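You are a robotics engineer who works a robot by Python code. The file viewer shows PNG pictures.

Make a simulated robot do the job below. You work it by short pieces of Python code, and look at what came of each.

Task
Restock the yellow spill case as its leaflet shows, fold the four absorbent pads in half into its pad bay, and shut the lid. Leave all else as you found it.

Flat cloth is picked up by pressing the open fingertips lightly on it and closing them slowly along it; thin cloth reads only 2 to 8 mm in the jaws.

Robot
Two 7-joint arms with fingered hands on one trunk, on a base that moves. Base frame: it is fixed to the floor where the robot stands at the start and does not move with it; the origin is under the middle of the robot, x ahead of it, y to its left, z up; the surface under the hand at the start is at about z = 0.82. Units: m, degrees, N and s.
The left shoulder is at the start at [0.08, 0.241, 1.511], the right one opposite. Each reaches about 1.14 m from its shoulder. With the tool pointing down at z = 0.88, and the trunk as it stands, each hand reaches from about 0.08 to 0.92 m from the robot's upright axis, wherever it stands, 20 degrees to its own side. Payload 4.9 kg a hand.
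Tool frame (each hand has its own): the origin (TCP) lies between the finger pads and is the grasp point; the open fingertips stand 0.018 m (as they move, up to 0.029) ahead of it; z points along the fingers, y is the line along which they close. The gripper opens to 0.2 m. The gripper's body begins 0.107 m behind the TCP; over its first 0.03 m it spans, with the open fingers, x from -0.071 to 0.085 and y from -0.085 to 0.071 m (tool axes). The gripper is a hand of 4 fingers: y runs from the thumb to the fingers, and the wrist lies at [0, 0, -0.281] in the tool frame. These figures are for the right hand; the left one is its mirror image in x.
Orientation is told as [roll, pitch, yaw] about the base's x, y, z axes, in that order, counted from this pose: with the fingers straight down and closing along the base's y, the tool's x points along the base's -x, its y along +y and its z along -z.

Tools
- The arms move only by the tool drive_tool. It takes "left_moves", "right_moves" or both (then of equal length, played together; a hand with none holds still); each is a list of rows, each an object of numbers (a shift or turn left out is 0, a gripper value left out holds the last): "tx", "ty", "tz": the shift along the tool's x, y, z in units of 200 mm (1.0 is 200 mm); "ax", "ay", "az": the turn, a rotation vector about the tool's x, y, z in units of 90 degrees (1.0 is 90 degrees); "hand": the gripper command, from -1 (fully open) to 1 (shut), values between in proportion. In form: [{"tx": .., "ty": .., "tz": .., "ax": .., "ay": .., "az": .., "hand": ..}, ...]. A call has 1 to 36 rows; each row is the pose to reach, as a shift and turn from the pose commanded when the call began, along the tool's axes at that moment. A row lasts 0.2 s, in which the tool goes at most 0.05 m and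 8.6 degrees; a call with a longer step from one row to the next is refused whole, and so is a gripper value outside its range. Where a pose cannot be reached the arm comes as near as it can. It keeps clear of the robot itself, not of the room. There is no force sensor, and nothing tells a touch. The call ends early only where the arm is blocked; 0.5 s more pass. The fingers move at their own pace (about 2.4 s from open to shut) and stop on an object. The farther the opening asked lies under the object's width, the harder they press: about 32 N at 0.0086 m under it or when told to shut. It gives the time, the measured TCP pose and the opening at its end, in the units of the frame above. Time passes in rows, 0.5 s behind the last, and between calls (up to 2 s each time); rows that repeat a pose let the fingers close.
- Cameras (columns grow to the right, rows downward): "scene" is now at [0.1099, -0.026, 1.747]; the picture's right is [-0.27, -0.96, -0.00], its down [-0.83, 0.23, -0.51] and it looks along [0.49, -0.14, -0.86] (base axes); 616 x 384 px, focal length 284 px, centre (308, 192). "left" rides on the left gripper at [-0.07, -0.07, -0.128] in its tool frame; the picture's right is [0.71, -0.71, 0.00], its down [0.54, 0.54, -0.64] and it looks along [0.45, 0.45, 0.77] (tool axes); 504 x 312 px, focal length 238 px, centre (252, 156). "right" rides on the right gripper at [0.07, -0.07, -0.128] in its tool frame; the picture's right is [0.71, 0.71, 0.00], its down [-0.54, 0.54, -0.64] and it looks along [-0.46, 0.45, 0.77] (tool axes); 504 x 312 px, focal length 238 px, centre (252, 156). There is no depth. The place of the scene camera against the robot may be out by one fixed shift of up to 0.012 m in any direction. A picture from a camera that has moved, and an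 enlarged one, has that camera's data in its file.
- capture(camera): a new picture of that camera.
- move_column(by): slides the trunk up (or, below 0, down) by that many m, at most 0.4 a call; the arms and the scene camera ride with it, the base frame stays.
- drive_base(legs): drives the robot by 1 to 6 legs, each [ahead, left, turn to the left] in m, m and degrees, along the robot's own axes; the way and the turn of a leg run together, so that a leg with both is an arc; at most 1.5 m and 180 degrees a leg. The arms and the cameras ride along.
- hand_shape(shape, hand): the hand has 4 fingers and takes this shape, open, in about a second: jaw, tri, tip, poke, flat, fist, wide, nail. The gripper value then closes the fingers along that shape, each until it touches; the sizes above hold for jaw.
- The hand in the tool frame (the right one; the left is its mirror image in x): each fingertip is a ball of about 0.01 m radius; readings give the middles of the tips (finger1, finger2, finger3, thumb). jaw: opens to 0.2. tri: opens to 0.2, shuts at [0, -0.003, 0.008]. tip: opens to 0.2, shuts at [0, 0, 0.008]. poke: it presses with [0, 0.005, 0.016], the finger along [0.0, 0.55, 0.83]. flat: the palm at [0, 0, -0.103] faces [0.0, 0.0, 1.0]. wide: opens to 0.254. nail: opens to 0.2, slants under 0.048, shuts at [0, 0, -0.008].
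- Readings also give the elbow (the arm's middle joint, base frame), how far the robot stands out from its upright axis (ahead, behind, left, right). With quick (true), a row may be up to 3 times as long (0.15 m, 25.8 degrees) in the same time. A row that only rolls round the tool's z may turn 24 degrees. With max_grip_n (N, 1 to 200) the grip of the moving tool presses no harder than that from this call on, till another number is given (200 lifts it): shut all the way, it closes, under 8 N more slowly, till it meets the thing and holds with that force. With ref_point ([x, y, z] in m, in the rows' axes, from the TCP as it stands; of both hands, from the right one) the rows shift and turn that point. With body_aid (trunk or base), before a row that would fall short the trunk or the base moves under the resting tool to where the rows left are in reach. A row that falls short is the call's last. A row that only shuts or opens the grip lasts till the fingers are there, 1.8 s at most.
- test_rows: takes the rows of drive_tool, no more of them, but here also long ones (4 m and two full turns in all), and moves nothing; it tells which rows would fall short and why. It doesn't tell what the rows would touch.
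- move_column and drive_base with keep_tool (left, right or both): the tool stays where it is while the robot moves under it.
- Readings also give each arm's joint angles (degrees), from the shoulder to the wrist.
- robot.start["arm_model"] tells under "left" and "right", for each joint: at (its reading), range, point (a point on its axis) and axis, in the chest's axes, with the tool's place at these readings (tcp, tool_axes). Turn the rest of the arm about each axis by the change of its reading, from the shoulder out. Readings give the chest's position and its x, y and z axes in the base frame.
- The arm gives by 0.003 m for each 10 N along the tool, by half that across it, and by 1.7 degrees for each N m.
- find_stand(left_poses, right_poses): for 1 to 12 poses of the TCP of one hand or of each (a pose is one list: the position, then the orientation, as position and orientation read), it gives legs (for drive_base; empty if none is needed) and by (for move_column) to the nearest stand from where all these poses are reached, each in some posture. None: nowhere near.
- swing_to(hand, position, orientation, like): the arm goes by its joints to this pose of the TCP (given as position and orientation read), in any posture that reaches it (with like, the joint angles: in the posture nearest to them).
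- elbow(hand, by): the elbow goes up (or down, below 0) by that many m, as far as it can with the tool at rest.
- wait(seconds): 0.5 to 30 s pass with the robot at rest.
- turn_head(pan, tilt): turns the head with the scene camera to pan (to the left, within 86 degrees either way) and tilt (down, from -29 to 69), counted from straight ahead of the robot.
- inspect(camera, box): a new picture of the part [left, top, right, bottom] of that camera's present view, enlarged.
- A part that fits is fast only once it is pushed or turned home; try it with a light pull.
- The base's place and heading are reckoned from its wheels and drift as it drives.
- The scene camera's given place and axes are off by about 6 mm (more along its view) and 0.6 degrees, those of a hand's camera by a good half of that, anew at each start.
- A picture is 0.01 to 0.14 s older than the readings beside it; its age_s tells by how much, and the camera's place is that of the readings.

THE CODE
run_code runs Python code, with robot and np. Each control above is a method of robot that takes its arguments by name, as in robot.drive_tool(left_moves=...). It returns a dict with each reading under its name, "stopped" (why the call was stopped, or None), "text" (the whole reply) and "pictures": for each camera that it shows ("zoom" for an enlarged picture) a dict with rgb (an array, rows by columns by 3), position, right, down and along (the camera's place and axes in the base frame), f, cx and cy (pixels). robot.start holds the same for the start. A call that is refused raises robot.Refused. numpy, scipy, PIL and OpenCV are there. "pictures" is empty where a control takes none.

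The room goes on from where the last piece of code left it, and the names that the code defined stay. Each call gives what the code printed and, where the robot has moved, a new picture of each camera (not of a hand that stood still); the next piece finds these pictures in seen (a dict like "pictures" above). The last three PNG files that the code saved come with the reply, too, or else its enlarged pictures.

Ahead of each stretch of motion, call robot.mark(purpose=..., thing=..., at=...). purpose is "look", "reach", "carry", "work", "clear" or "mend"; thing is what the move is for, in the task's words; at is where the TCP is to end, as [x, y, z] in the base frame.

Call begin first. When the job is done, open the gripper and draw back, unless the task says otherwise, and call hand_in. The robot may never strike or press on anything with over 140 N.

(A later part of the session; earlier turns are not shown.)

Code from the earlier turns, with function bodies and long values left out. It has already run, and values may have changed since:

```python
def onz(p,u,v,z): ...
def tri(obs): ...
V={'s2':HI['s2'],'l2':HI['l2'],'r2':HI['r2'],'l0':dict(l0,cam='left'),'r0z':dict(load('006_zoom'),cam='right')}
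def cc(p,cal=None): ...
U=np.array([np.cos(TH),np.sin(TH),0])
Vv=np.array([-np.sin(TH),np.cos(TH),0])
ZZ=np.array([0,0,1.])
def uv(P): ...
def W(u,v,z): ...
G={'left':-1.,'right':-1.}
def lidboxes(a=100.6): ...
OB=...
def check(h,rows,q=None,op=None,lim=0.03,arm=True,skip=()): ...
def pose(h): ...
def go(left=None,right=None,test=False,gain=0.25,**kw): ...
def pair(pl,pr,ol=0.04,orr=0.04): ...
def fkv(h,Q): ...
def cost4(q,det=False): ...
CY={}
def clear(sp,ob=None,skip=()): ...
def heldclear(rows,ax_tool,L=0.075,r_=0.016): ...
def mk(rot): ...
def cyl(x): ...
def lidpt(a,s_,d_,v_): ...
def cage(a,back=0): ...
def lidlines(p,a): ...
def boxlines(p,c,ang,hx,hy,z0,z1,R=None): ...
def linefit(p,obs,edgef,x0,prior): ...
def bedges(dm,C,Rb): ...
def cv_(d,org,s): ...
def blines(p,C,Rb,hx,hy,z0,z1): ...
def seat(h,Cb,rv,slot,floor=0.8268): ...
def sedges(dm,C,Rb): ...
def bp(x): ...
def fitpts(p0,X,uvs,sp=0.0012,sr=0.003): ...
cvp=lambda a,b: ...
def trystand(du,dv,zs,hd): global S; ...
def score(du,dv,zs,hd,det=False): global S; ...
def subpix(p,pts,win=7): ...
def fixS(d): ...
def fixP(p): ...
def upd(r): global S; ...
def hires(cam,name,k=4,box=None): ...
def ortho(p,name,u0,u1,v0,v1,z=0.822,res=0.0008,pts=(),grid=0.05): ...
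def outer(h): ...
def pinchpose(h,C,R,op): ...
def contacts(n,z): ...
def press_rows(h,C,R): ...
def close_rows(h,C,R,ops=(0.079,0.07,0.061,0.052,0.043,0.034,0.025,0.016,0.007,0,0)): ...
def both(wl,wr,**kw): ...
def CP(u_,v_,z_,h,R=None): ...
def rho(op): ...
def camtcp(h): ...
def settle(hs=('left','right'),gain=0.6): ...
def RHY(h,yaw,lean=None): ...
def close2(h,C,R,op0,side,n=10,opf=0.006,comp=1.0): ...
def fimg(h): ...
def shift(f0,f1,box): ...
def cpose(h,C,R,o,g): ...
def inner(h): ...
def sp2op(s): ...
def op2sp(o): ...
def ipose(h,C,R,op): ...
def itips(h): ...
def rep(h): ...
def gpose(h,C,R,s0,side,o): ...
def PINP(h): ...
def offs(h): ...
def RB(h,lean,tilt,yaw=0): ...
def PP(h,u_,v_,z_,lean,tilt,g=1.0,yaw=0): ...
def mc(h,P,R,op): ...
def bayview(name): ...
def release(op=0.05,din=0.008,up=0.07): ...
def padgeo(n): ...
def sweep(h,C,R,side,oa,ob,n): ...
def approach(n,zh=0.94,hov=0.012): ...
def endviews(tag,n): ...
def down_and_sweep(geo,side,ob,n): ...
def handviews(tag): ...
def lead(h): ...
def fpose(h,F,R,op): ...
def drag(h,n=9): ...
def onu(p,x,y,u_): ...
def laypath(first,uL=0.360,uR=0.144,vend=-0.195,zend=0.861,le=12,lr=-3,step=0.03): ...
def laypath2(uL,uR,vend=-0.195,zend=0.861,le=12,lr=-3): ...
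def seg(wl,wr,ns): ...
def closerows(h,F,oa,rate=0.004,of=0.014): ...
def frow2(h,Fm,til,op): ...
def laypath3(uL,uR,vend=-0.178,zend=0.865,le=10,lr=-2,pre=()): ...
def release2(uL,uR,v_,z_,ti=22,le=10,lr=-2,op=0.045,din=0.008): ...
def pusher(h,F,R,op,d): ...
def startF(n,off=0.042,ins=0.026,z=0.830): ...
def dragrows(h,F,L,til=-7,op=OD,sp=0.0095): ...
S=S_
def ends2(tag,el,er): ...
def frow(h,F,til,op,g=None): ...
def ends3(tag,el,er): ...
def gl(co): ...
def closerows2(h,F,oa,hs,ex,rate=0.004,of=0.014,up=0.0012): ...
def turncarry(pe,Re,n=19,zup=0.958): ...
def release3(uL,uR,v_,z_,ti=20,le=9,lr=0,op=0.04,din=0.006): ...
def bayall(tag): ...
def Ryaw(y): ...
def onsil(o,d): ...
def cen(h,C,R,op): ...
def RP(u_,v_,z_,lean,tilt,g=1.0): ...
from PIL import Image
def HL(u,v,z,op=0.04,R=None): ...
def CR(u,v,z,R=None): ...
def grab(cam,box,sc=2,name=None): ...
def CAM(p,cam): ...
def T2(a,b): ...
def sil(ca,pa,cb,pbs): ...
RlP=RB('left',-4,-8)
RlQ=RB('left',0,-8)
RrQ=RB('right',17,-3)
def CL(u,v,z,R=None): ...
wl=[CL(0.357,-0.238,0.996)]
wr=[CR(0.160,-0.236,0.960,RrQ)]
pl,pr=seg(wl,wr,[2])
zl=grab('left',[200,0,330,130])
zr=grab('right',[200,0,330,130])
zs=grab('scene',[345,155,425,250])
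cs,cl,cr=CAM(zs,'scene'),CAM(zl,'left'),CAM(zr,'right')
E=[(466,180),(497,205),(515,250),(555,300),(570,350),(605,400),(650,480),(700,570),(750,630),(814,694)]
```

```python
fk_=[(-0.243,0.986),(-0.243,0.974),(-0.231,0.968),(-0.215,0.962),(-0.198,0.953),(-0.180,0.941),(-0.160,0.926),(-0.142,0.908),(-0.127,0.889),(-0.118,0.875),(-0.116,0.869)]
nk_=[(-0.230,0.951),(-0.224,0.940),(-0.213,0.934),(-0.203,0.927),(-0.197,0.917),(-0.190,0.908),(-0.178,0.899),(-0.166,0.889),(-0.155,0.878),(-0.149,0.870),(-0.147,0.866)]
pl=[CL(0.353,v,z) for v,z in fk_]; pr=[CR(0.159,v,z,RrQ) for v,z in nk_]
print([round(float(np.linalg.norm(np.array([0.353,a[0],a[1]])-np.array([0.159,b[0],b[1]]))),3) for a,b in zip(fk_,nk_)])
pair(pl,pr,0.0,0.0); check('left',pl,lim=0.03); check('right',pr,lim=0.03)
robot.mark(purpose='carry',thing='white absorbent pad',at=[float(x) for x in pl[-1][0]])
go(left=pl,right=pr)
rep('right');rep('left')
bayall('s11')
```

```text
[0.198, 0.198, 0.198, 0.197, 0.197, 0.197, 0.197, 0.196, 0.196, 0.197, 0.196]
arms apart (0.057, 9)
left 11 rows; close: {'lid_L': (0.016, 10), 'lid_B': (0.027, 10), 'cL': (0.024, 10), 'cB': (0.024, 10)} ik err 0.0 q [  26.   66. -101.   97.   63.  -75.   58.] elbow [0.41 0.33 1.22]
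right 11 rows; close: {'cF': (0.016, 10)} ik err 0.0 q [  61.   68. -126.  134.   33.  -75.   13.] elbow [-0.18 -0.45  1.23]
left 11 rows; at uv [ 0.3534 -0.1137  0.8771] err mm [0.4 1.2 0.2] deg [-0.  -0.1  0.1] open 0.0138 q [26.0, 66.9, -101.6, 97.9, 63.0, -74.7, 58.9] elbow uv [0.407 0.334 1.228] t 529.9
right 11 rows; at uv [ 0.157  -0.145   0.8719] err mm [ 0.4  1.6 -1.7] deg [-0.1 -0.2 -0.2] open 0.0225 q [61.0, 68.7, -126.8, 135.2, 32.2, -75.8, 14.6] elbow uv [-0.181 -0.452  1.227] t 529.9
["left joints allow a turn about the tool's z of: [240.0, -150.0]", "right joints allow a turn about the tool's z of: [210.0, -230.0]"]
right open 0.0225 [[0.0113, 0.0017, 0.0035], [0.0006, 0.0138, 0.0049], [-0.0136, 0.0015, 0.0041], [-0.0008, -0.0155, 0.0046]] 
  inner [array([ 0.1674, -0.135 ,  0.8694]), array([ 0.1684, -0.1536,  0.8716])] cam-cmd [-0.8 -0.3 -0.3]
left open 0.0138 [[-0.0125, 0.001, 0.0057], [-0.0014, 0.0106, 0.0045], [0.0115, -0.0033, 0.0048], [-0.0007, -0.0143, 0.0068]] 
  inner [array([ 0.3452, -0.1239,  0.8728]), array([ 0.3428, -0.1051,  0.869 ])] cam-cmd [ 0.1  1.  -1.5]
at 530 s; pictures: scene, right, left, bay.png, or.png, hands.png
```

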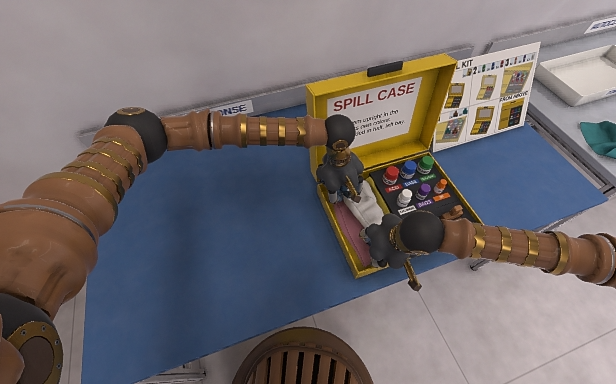

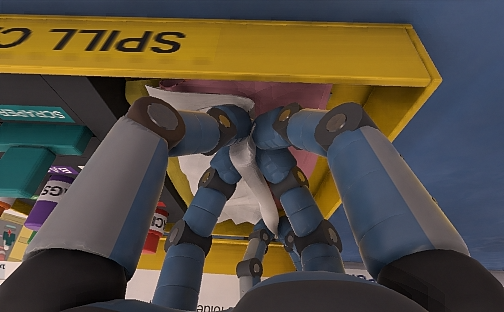

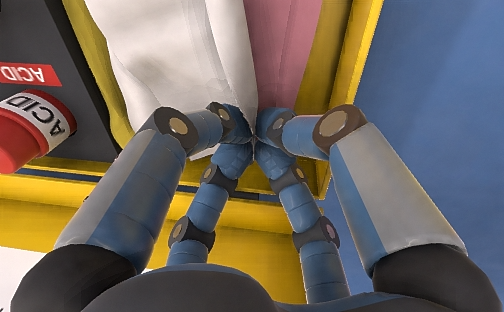

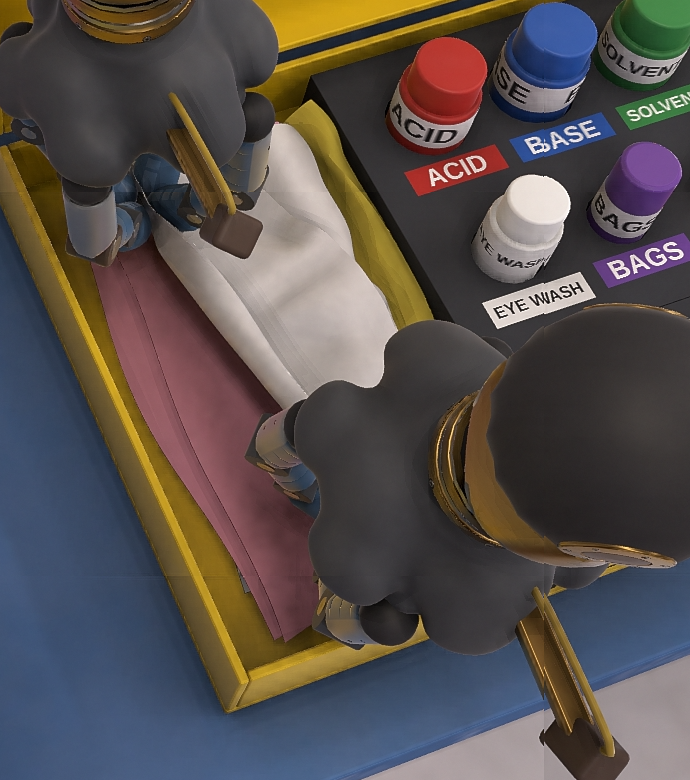

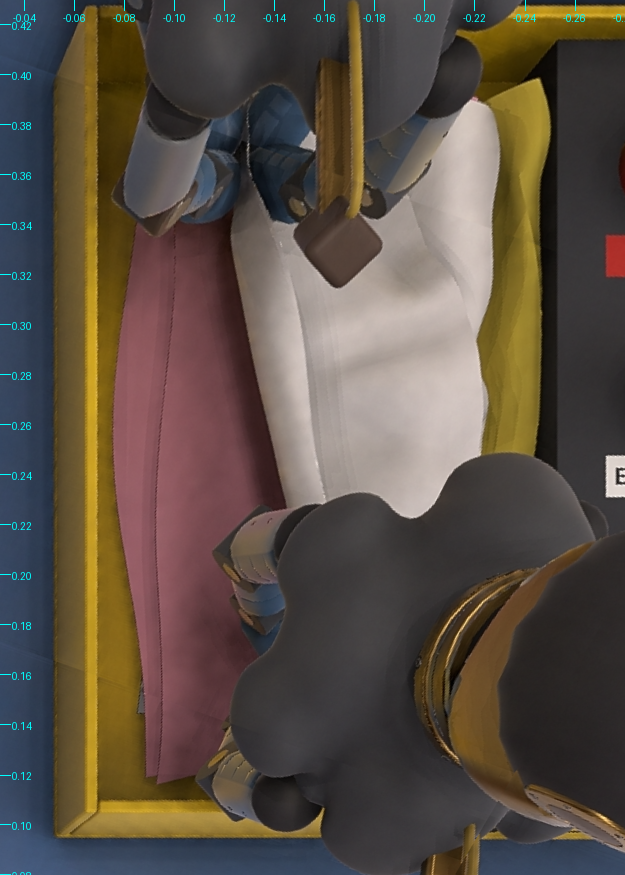

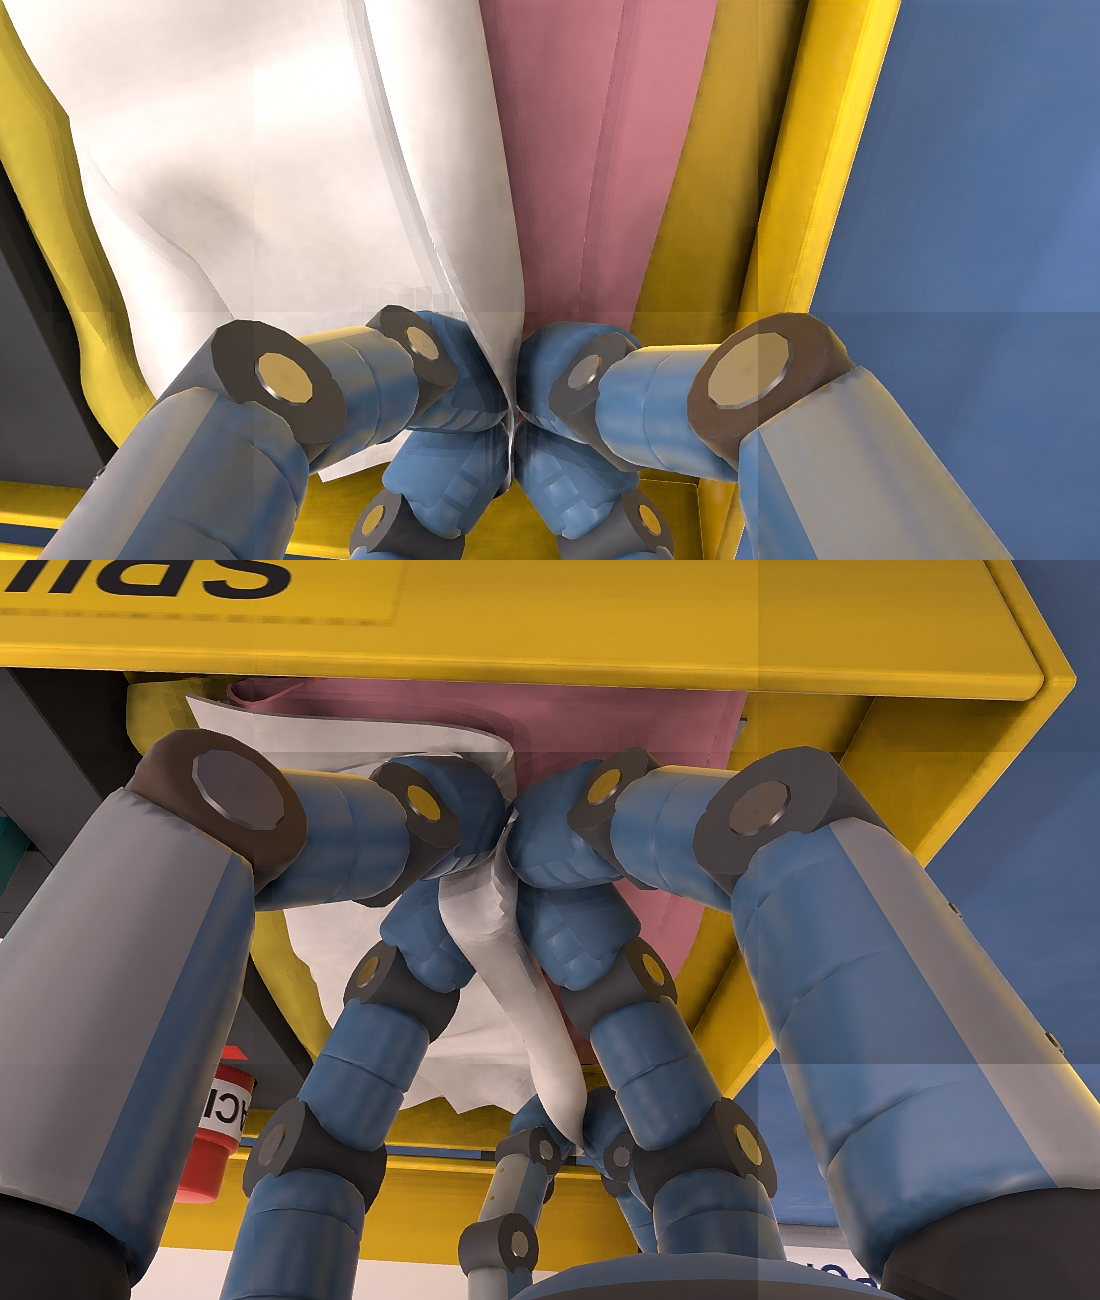

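```python
rows=[cen('left',W(0.351,-0.115,0.869),RlQ,0.02),cen('left',W(0.349,-0.113,0.869),RlQ,0.035),cen('left',W(0.348,-0.112,0.870),RlQ,0.042),cen('left',W(0.348,-0.111,0.878),RlQ,0.042),cen('left',W(0.347,-0.110,0.895),RlQ,0.042),cen('left',W(0.346,-0.110,0.920),RlQ,0.042),cen('left',W(0.345,-0.110,0.935),RlQ,0.042)]
check('left',rows,lim=0.03)
robot.mark(purpose='clear',thing='white absorbent pad',at=[float(x) for x in rows[-1][0]])
go(left=rows)
rep('left')
bayall('s12')
```

```text
left 7 rows; close: {'lid_L': (0.006, 2), 'lid_B': (0.019, 2), 'cL': (0.01, 2), 'cB': (0.017, 2)} ik err 0.0 q [ 26.  71. -98. 103.  67. -79.  61.] elbow [0.42 0.34 1.26]
left 7 rows; at uv [ 0.3442 -0.1071  0.9417] err mm [-0.8  1.7 -1.2] deg [ 0.  -0.2  0.1] open 0.0421 q [27.1, 70.8, -98.2, 104.3, 66.6, -79.5, 61.9] elbow uv [0.42  0.341 1.256] t 531.8
["left joints allow a turn about the tool's z of: [240.0, -140.0]"]
left open 0.0421 [[-0.0305, -0.0005, 0.0078], [0.0003, 0.0311, 0.0075], [0.0304, -0.0001, 0.0076], [-0.0004, -0.0309, 0.0077]] 
  inner [array([ 0.3224, -0.1293,  0.9368]), array([ 0.3221, -0.0869,  0.931 ])] cam-cmd [-0.9 -0.1 -1.8]
at 532 s; pictures: scene, left, bay.png, or.png, hands.png
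```

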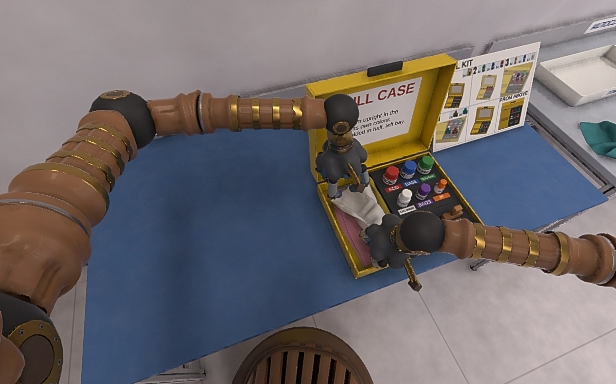

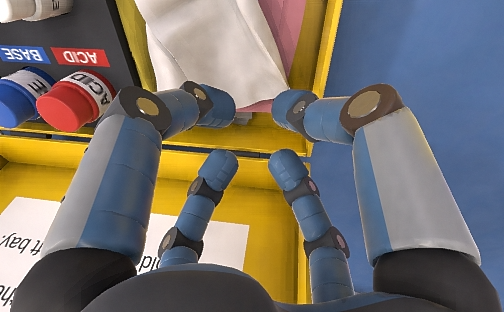

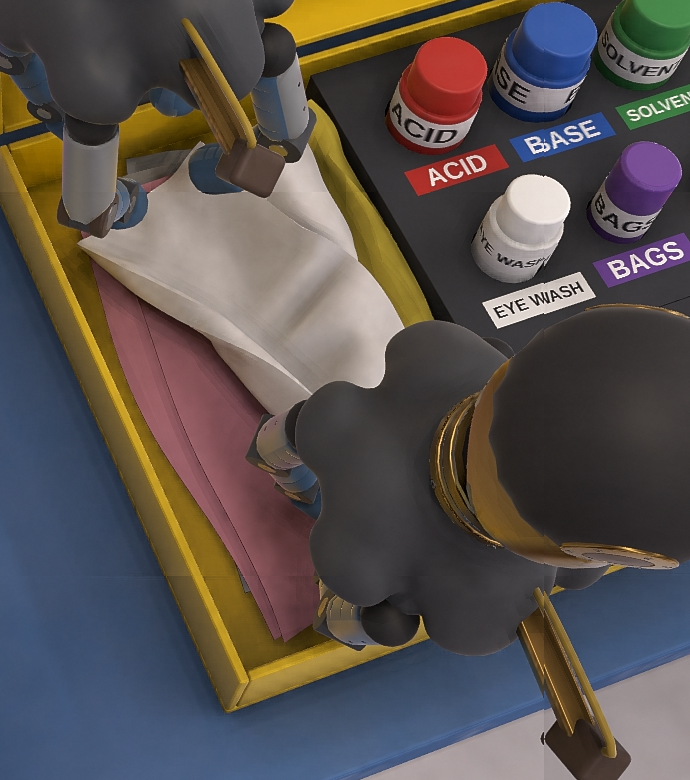

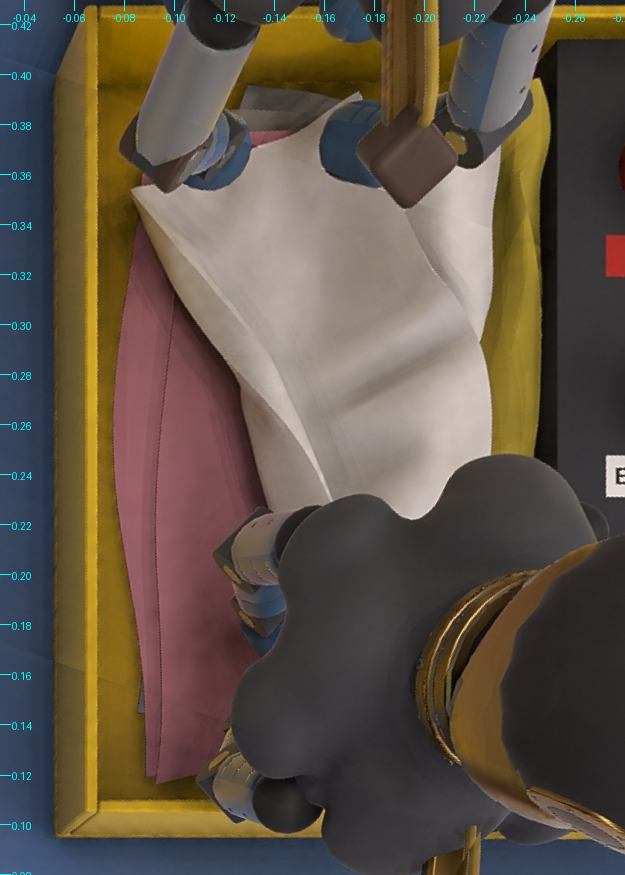

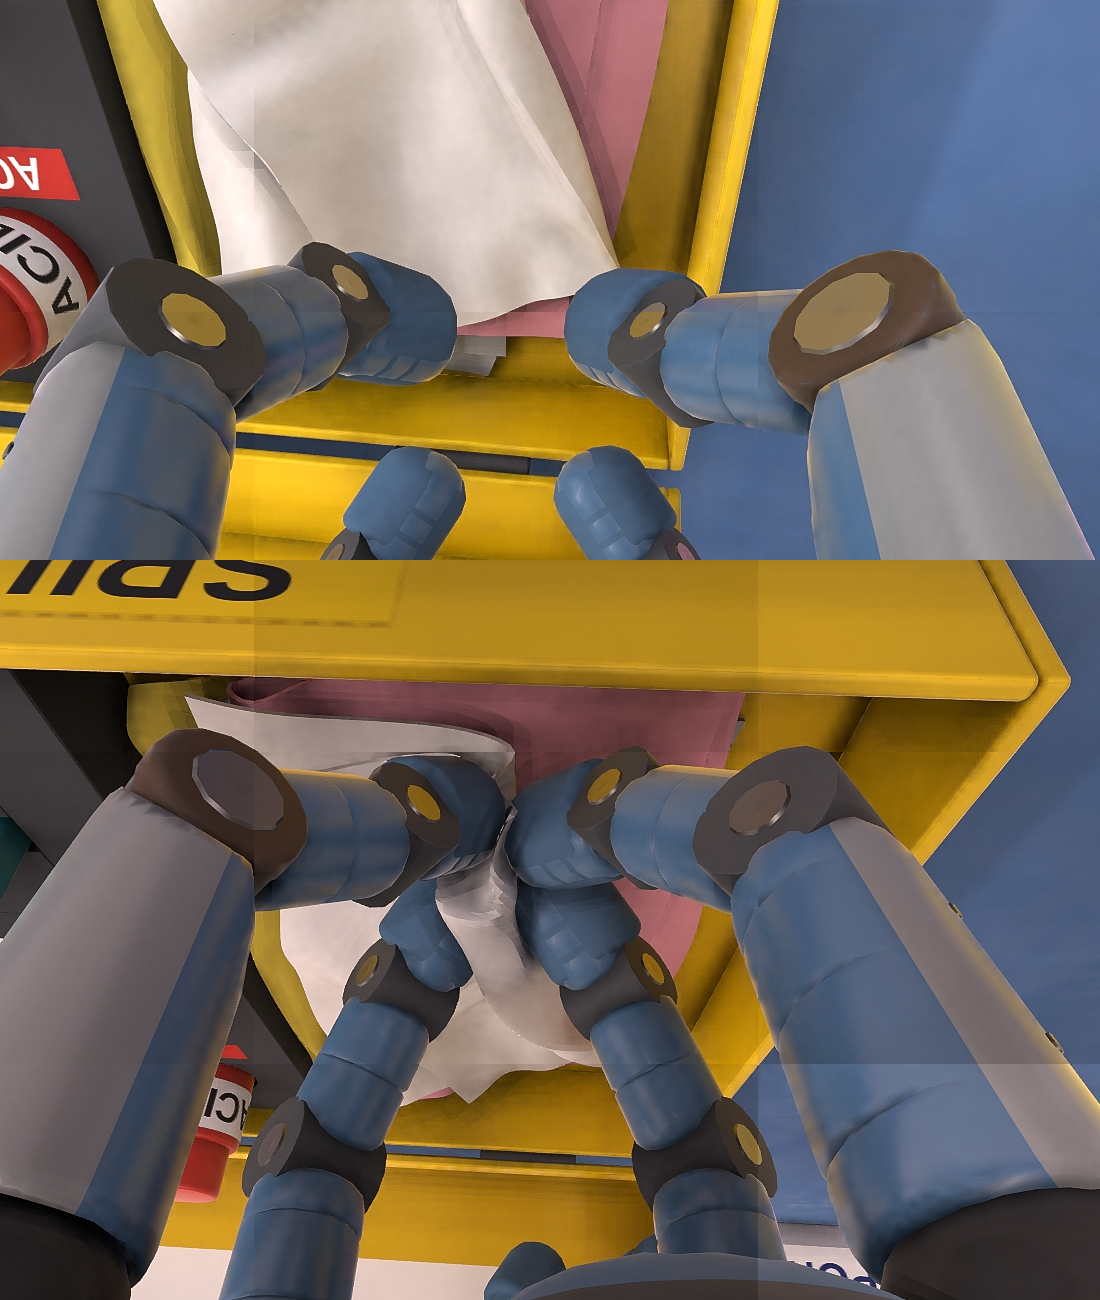

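```python
rows=[cen('right',W(0.162,-0.143,0.867),RrQ,0.02),cen('right',W(0.165,-0.138,0.869),RrQ,0.035),cen('right',W(0.167,-0.134,0.871),RrQ,0.044),cen('right',W(0.168,-0.126,0.877),RrQ,0.044),cen('right',W(0.168,-0.116,0.888),RrQ,0.044),cen('right',W(0.167,-0.109,0.905),RrQ,0.044),cen('right',W(0.163,-0.108,0.932),RrQ,0.044)]
check('right',rows,lim=0.03); pair([tuple(pose('left')[:2])+(G['left'],)],rows,0.042,0.044)
```

```text
right 7 rows; close: {'cL': (0.021, 4), 'cF': (0.013, 2)} ik err 0.0 q [  56.   69. -119.  141.   38.  -85.   18.] elbow [-0.14 -0.45  1.23]
arms apart (0.048, 6)
at 532 s; pictures: none, as the robot has not moved
```

```python
robot.mark(purpose='clear',thing='white absorbent pad',at=[float(x) for x in rows[-1][0]])
go(right=rows)
rep('right')
bayall('s13')
```

```text
right 7 rows; at uv [ 0.16   -0.1057  0.9407] err mm [-0.7  1.9  1.1] deg [-0.  -0.2 -0.2] open 0.0432 q [55.9, 68.3, -118.6, 142.0, 37.7, -86.1, 18.9] elbow uv [-0.141 -0.444  1.226] t 533.6
["right joints allow a turn about the tool's z of: [210.0, -240.0]"]
right open 0.0432 [[0.0321, 0.0001, 0.008], [0.0006, 0.033, 0.0072], [-0.0318, -0.0002, 0.0092], [0.0006, -0.0319, 0.0082]] 
  inner [array([ 0.1841, -0.0821,  0.9393]), array([ 0.184 , -0.1285,  0.9397])] cam-cmd [-1.4 -0.1  1.1]
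at 534 s; pictures: scene, right, bay.png, or.png, hands.png
```

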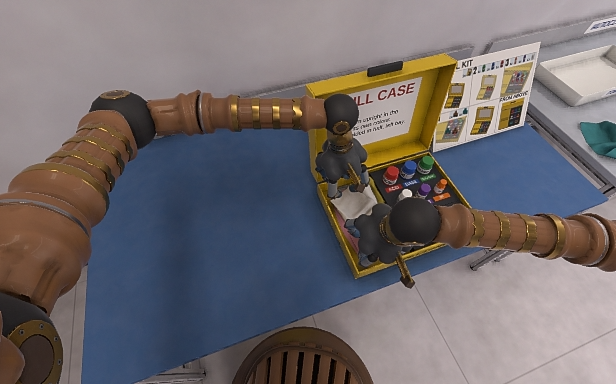

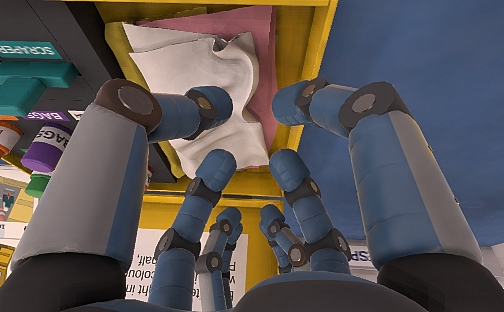

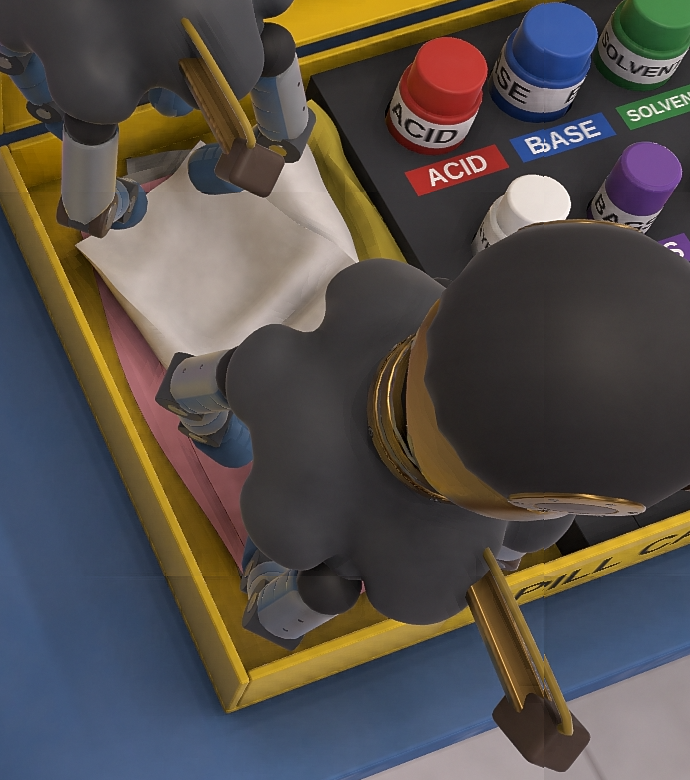

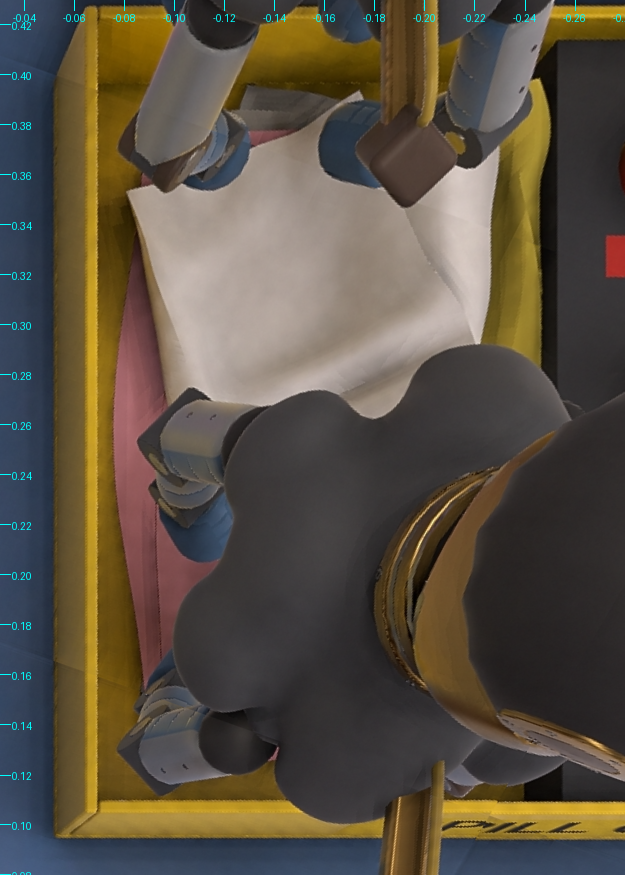

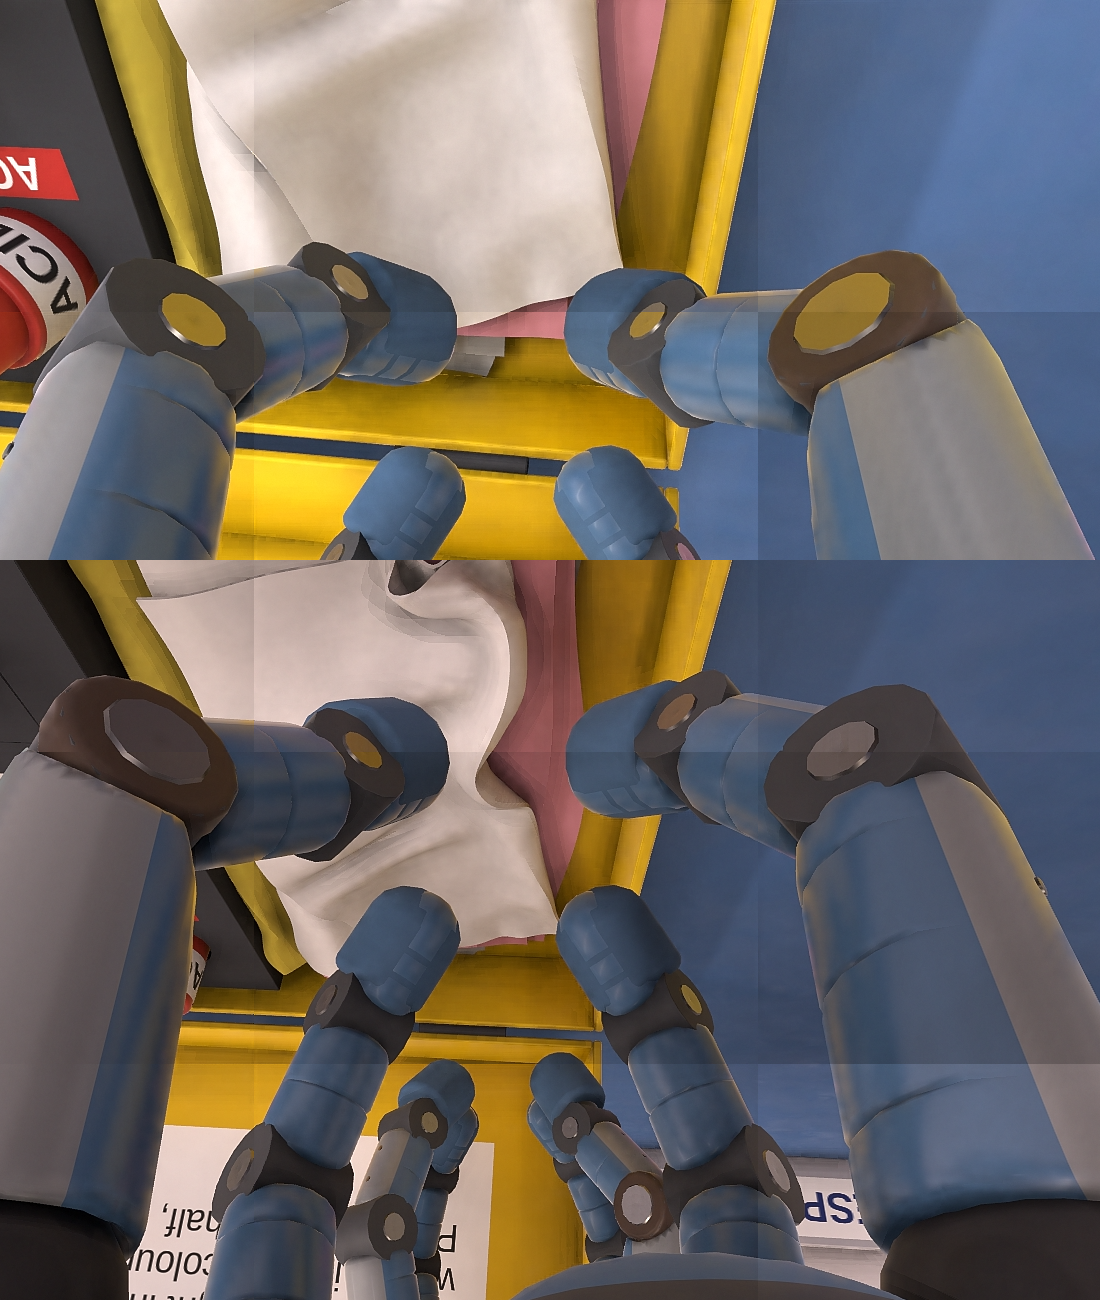

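```python
zr=grab('right',[110,0,310,125],name='a.png')
zr2=grab('right',[190,15,280,75],name='b.png')
zl=grab('left',[120,0,320,125],name='c.png')
```

```text
at 534 s; pictures: a.png, b.png, c.png
```

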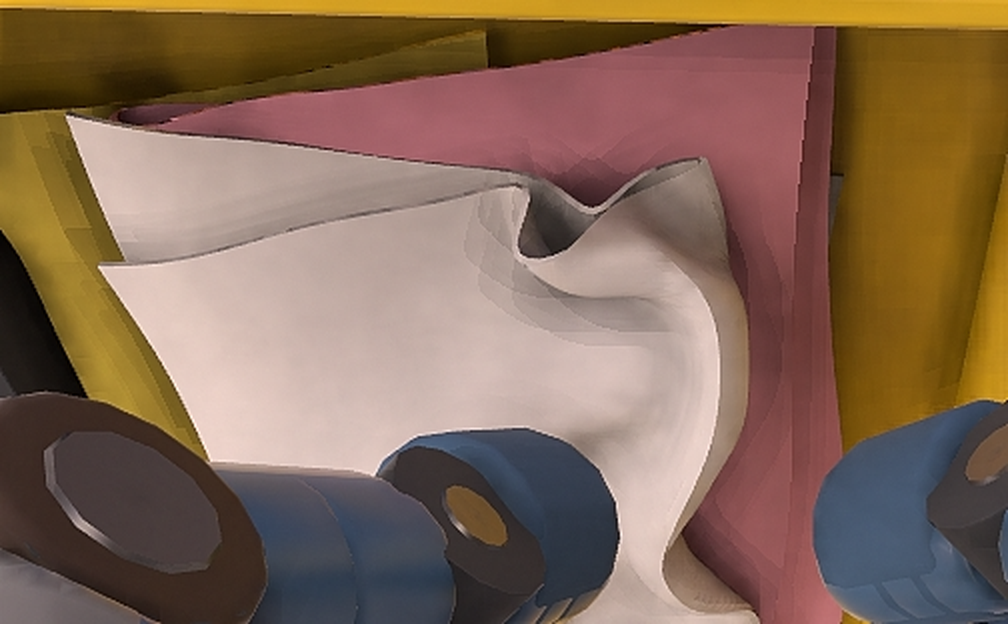

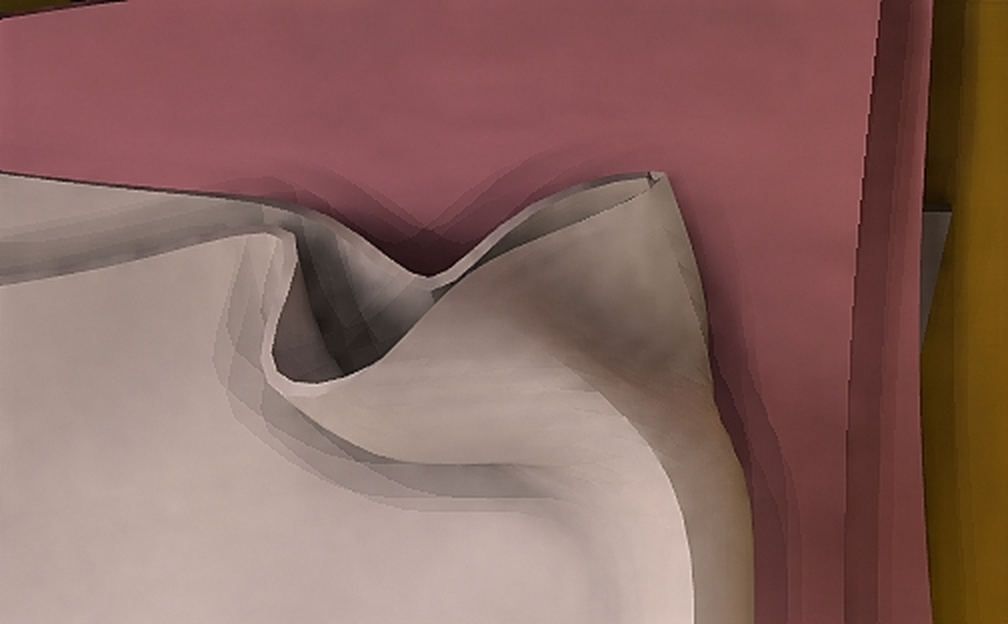

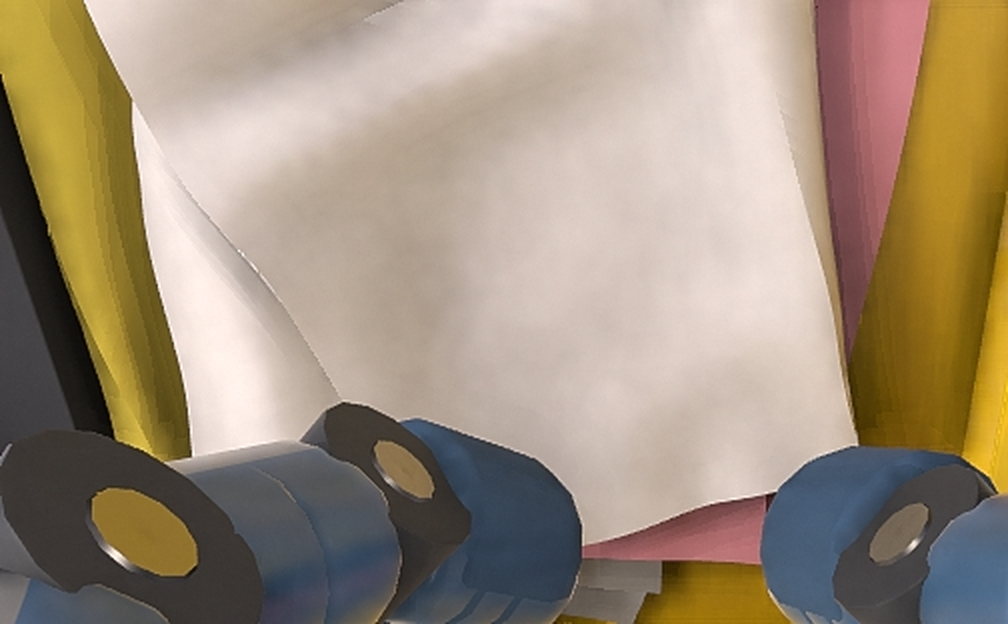

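```python
cr=CAM(zr,'right')
for nme,px,zs_ in [('bottom corner',(68,115),(0.84,0.85)),('top corner',(100,265),(0.845,0.855,0.865)),('fold corner',(703,158),(0.84,0.85,0.86)),('pleat base',(515,185),(0.845,0.855)),('pleat top',(540,260),(0.86,0.87,0.88)),('bottom arch',(590,212),(0.855,0.865)),('fold bulge',(748,350),(0.85,0.86,0.87)),('notch',(665,575),(0.855,0.865,0.875)),('after',(755,615),(0.85,0.86))]:
    print(nme,[np.round(uv(onz(cr,px[0]/2,px[1]/2,z)),3) for z in zs_])
p=V['r_s13']; ortho(cc(p),'or',0.08,0.43,-0.27,-0.03,z=0.852,res=0.0004,grid=0.02)
```

```text
bottom corner [array([ 0.134, -0.221,  0.84 ]), array([ 0.128, -0.215,  0.85 ])]
top corner [array([ 0.158, -0.224,  0.845]), array([ 0.151, -0.218,  0.855]), array([ 0.144, -0.212,  0.865])]
fold corner [array([ 0.138, -0.115,  0.84 ]), array([ 0.132, -0.114,  0.85 ]), array([ 0.127, -0.113,  0.86 ])]
pleat base [array([ 0.141, -0.146,  0.845]), array([ 0.135, -0.144,  0.855])]
pleat top [array([ 0.144, -0.14 ,  0.86 ]), array([ 0.138, -0.138,  0.87 ]), array([ 0.131, -0.136,  0.88 ])]
bottom arch [array([ 0.139, -0.132,  0.855]), array([ 0.133, -0.13 ,  0.865])]
fold bulge [array([ 0.168, -0.106,  0.85 ]), array([ 0.161, -0.106,  0.86 ]), array([ 0.153, -0.106,  0.87 ])]
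notch [array([ 0.224, -0.123,  0.855]), array([ 0.213, -0.122,  0.865]), array([ 0.202, -0.121,  0.875])]
after [array([ 0.242, -0.103,  0.85 ]), array([ 0.23 , -0.103,  0.86 ])]
at 534 s; pictures: or.png
```

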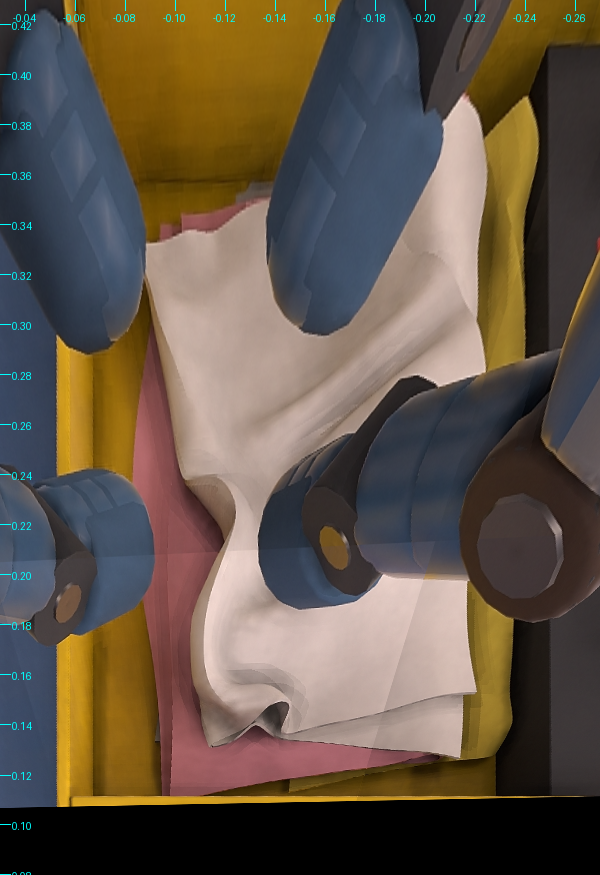

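```python
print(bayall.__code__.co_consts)
def crop(key,box,sc=2,name=None):
    a=V[key]['rgb'][box[1]:box[3],box[0]:box[2]]
    Image.fromarray(a).resize((a.shape[1]*sc,a.shape[0]*sc),Image.LANCZOS).save(name or key+'.png')
print(V['s12']['rgb'].shape,V['r_s12']['rgb'].shape,V['l_s12']['rgb'].shape)
crop('s13',(1970,1030,2310,1290),3,'a.png')
crop('r_s12',(500,520,860,760),3,'b.png')
crop('s11',(2090,1030,2310,1290),3,'c.png')
```

```text
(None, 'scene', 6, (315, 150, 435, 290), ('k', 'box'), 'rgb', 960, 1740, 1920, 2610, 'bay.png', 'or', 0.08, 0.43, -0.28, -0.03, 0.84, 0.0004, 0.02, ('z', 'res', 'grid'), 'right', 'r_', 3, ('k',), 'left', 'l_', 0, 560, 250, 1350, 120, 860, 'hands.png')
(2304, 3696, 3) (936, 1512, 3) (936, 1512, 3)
at 534 s; pictures: a.png, b.png, c.png
```

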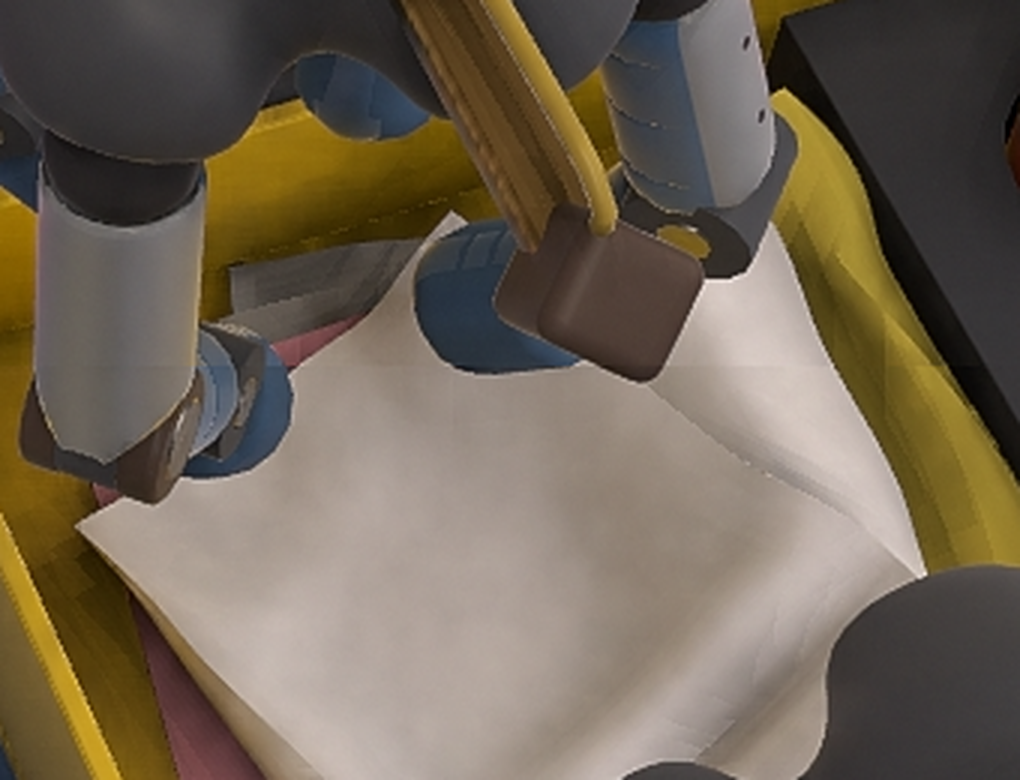

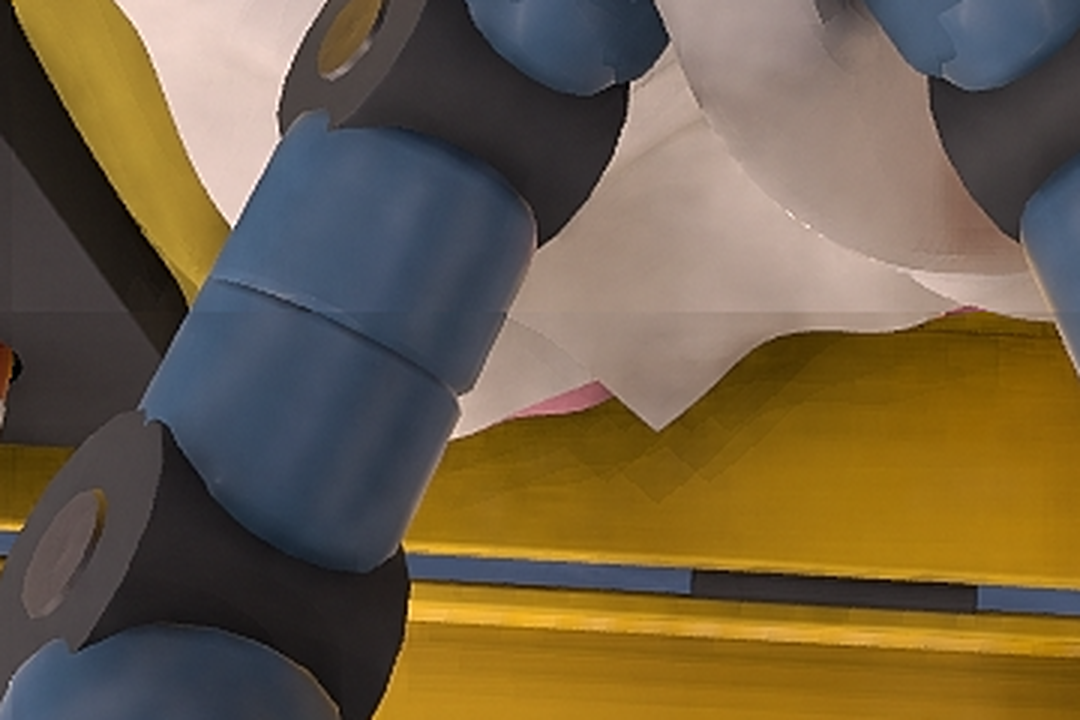

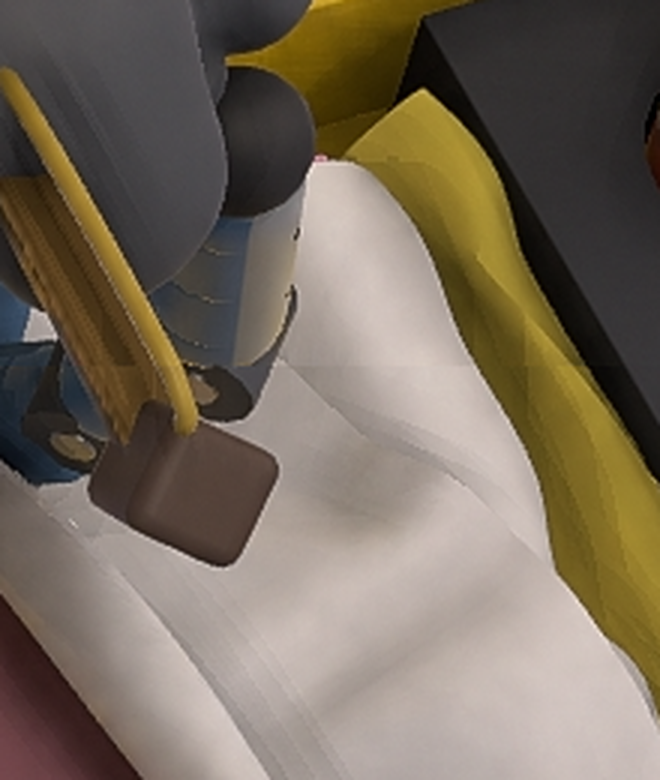

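```python
s13=cc(V['s13']); r12=cc(V['r_s12']); s12=cc(V['s12']); cl=CAM(zl,'left')
r=tri([(s13,1970+452/3,1030+212/3),(r12,500+660/3,520+428/3)]); print('top far corner',np.round(uv(r[0]),4),r[1])
def sil2(ca,pa,cb,pbs):
    best=None
    for i in range(len(pbs)-1):
        for t in np.linspace(0,1,31):
            q=np.array(pbs[i])*(1-t)+np.array(pbs[i+1])*t
            r=tri([(ca,pa[0],pa[1]),(cb,q[0],q[1])]); e=np.max(r[1])
            if best is None or e<best[0]: best=(e,np.round(uv(r[0]),4))
    return best
Ls=[(x/2,y/2) for x,y in [(340,398),(290,315),(250,265),(180,180),(133,100),(85,0)]]
for x,y in [(660,392),(750,460),(850,517),(920,575)]: print('free edge',sil2(s13,(1970+x/3,1030+y/3),cl,Ls))
Lf=[(x/2,y/2) for x,y in [(580,547),(650,527),(700,505),(775,492)]]
for x,y in [(297,370),(330,345),(360,318)]: print('far edge',sil2(s13,(1970+x/3,1030+y/3),cl,Lf))
r13=cc(V['r_s13'])
r=tri([(s13,1970+77/3,1030+526/3),(r13,250+558,120+933-560)]); print('far fold corner',np.round(uv(r[0]),4),r[1])
```

```text
top far corner [ 0.3861 -0.1686  0.8537] [0.0007, 0.0007]
free edge (np.float64(0.0), array([ 0.319 , -0.172 ,  0.8891]))
free edge (np.float64(0.0), array([ 0.3088, -0.1874,  0.8738]))
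free edge (np.float64(0.0001), array([ 0.2936, -0.1998,  0.8712]))
free edge (np.float64(0.0001), array([ 0.3146, -0.2427,  0.792 ]))
far edge (np.float64(0.0), array([ 0.3739, -0.1336,  0.8348]))
far edge (np.float64(0.0), array([ 0.3755, -0.1408,  0.8372]))
far edge (np.float64(0.0015), array([ 0.3595, -0.1359,  0.8697]))
far fold corner [ 0.3568 -0.0841  0.8357] [0.0022, 0.0022]
at 534 s; pictures: none, as the robot has not moved
```

```python
B=np.array([U,Vv,ZZ])
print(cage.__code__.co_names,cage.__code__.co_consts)
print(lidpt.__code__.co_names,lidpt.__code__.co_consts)
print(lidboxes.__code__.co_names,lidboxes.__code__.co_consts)
for a in (100.6,75,45,20,0):
    c=cage(a); print(a,np.round(uv(c[0]),3),np.round(B@c[1],2).T.tolist(), c[2:] )
print([np.round(uv(lidpt(a,0.31,0,-0.057)),3) for a in (100.6,0)],[np.round(uv(lidpt(a,0.31,0.059,-0.057)),3) for a in (100.6,0)])
print({k:v for k,v in OB.items() if 'lid' in k} if isinstance(OB,dict) else type(OB))
print(list(OB.keys()),list(CY.keys()))
print(S['left'].keys() if isinstance(S.get('left'),dict) else list(S.keys()))
```

```text
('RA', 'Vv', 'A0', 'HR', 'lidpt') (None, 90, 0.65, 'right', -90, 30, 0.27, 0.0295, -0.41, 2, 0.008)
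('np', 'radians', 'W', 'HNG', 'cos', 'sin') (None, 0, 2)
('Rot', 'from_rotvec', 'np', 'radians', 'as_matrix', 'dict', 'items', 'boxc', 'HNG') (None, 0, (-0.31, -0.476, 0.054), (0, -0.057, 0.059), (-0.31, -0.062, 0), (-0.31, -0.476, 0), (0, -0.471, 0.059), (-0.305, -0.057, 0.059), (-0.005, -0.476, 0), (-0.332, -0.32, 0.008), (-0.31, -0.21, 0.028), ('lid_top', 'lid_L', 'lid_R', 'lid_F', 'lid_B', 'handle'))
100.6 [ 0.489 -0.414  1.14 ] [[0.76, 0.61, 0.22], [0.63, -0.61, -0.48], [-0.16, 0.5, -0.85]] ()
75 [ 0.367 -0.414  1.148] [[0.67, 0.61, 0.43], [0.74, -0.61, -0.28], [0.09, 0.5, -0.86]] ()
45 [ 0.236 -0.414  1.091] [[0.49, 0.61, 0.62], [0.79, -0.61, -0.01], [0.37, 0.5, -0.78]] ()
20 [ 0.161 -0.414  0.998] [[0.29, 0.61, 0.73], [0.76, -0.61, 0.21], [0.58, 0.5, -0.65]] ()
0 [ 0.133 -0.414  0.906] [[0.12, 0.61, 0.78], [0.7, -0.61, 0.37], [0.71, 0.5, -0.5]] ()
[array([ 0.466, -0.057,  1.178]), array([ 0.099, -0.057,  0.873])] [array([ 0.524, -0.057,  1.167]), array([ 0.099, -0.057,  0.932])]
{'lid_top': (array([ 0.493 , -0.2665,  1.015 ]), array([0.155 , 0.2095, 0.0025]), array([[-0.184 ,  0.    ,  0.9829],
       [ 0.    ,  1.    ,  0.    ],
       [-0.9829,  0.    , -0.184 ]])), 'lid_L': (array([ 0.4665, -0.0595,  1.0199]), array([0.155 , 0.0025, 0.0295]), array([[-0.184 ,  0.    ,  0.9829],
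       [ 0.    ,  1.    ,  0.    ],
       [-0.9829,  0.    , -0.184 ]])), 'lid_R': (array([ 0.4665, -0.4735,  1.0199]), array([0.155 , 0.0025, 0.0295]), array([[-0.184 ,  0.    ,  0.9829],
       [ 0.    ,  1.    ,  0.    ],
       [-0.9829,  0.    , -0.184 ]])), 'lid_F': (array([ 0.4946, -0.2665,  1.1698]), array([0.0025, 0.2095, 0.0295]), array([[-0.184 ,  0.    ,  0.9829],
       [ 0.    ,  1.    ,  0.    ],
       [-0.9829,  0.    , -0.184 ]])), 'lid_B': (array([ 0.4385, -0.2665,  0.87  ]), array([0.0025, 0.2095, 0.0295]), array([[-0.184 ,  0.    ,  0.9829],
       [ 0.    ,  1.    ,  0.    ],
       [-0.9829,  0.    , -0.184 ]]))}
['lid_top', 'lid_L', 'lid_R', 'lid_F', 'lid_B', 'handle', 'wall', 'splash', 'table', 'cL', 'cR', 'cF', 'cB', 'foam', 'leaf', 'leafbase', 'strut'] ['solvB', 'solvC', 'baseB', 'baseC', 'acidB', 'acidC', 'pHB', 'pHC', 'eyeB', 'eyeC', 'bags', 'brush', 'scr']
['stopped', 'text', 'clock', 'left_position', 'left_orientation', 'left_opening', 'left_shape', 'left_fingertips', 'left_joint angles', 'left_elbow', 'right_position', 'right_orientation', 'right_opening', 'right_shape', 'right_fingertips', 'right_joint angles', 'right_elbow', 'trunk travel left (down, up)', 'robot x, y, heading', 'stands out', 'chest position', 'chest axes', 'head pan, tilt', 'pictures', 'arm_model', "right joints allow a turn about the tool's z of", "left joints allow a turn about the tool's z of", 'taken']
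at 534 s; pictures: none, as the robot has not moved
```

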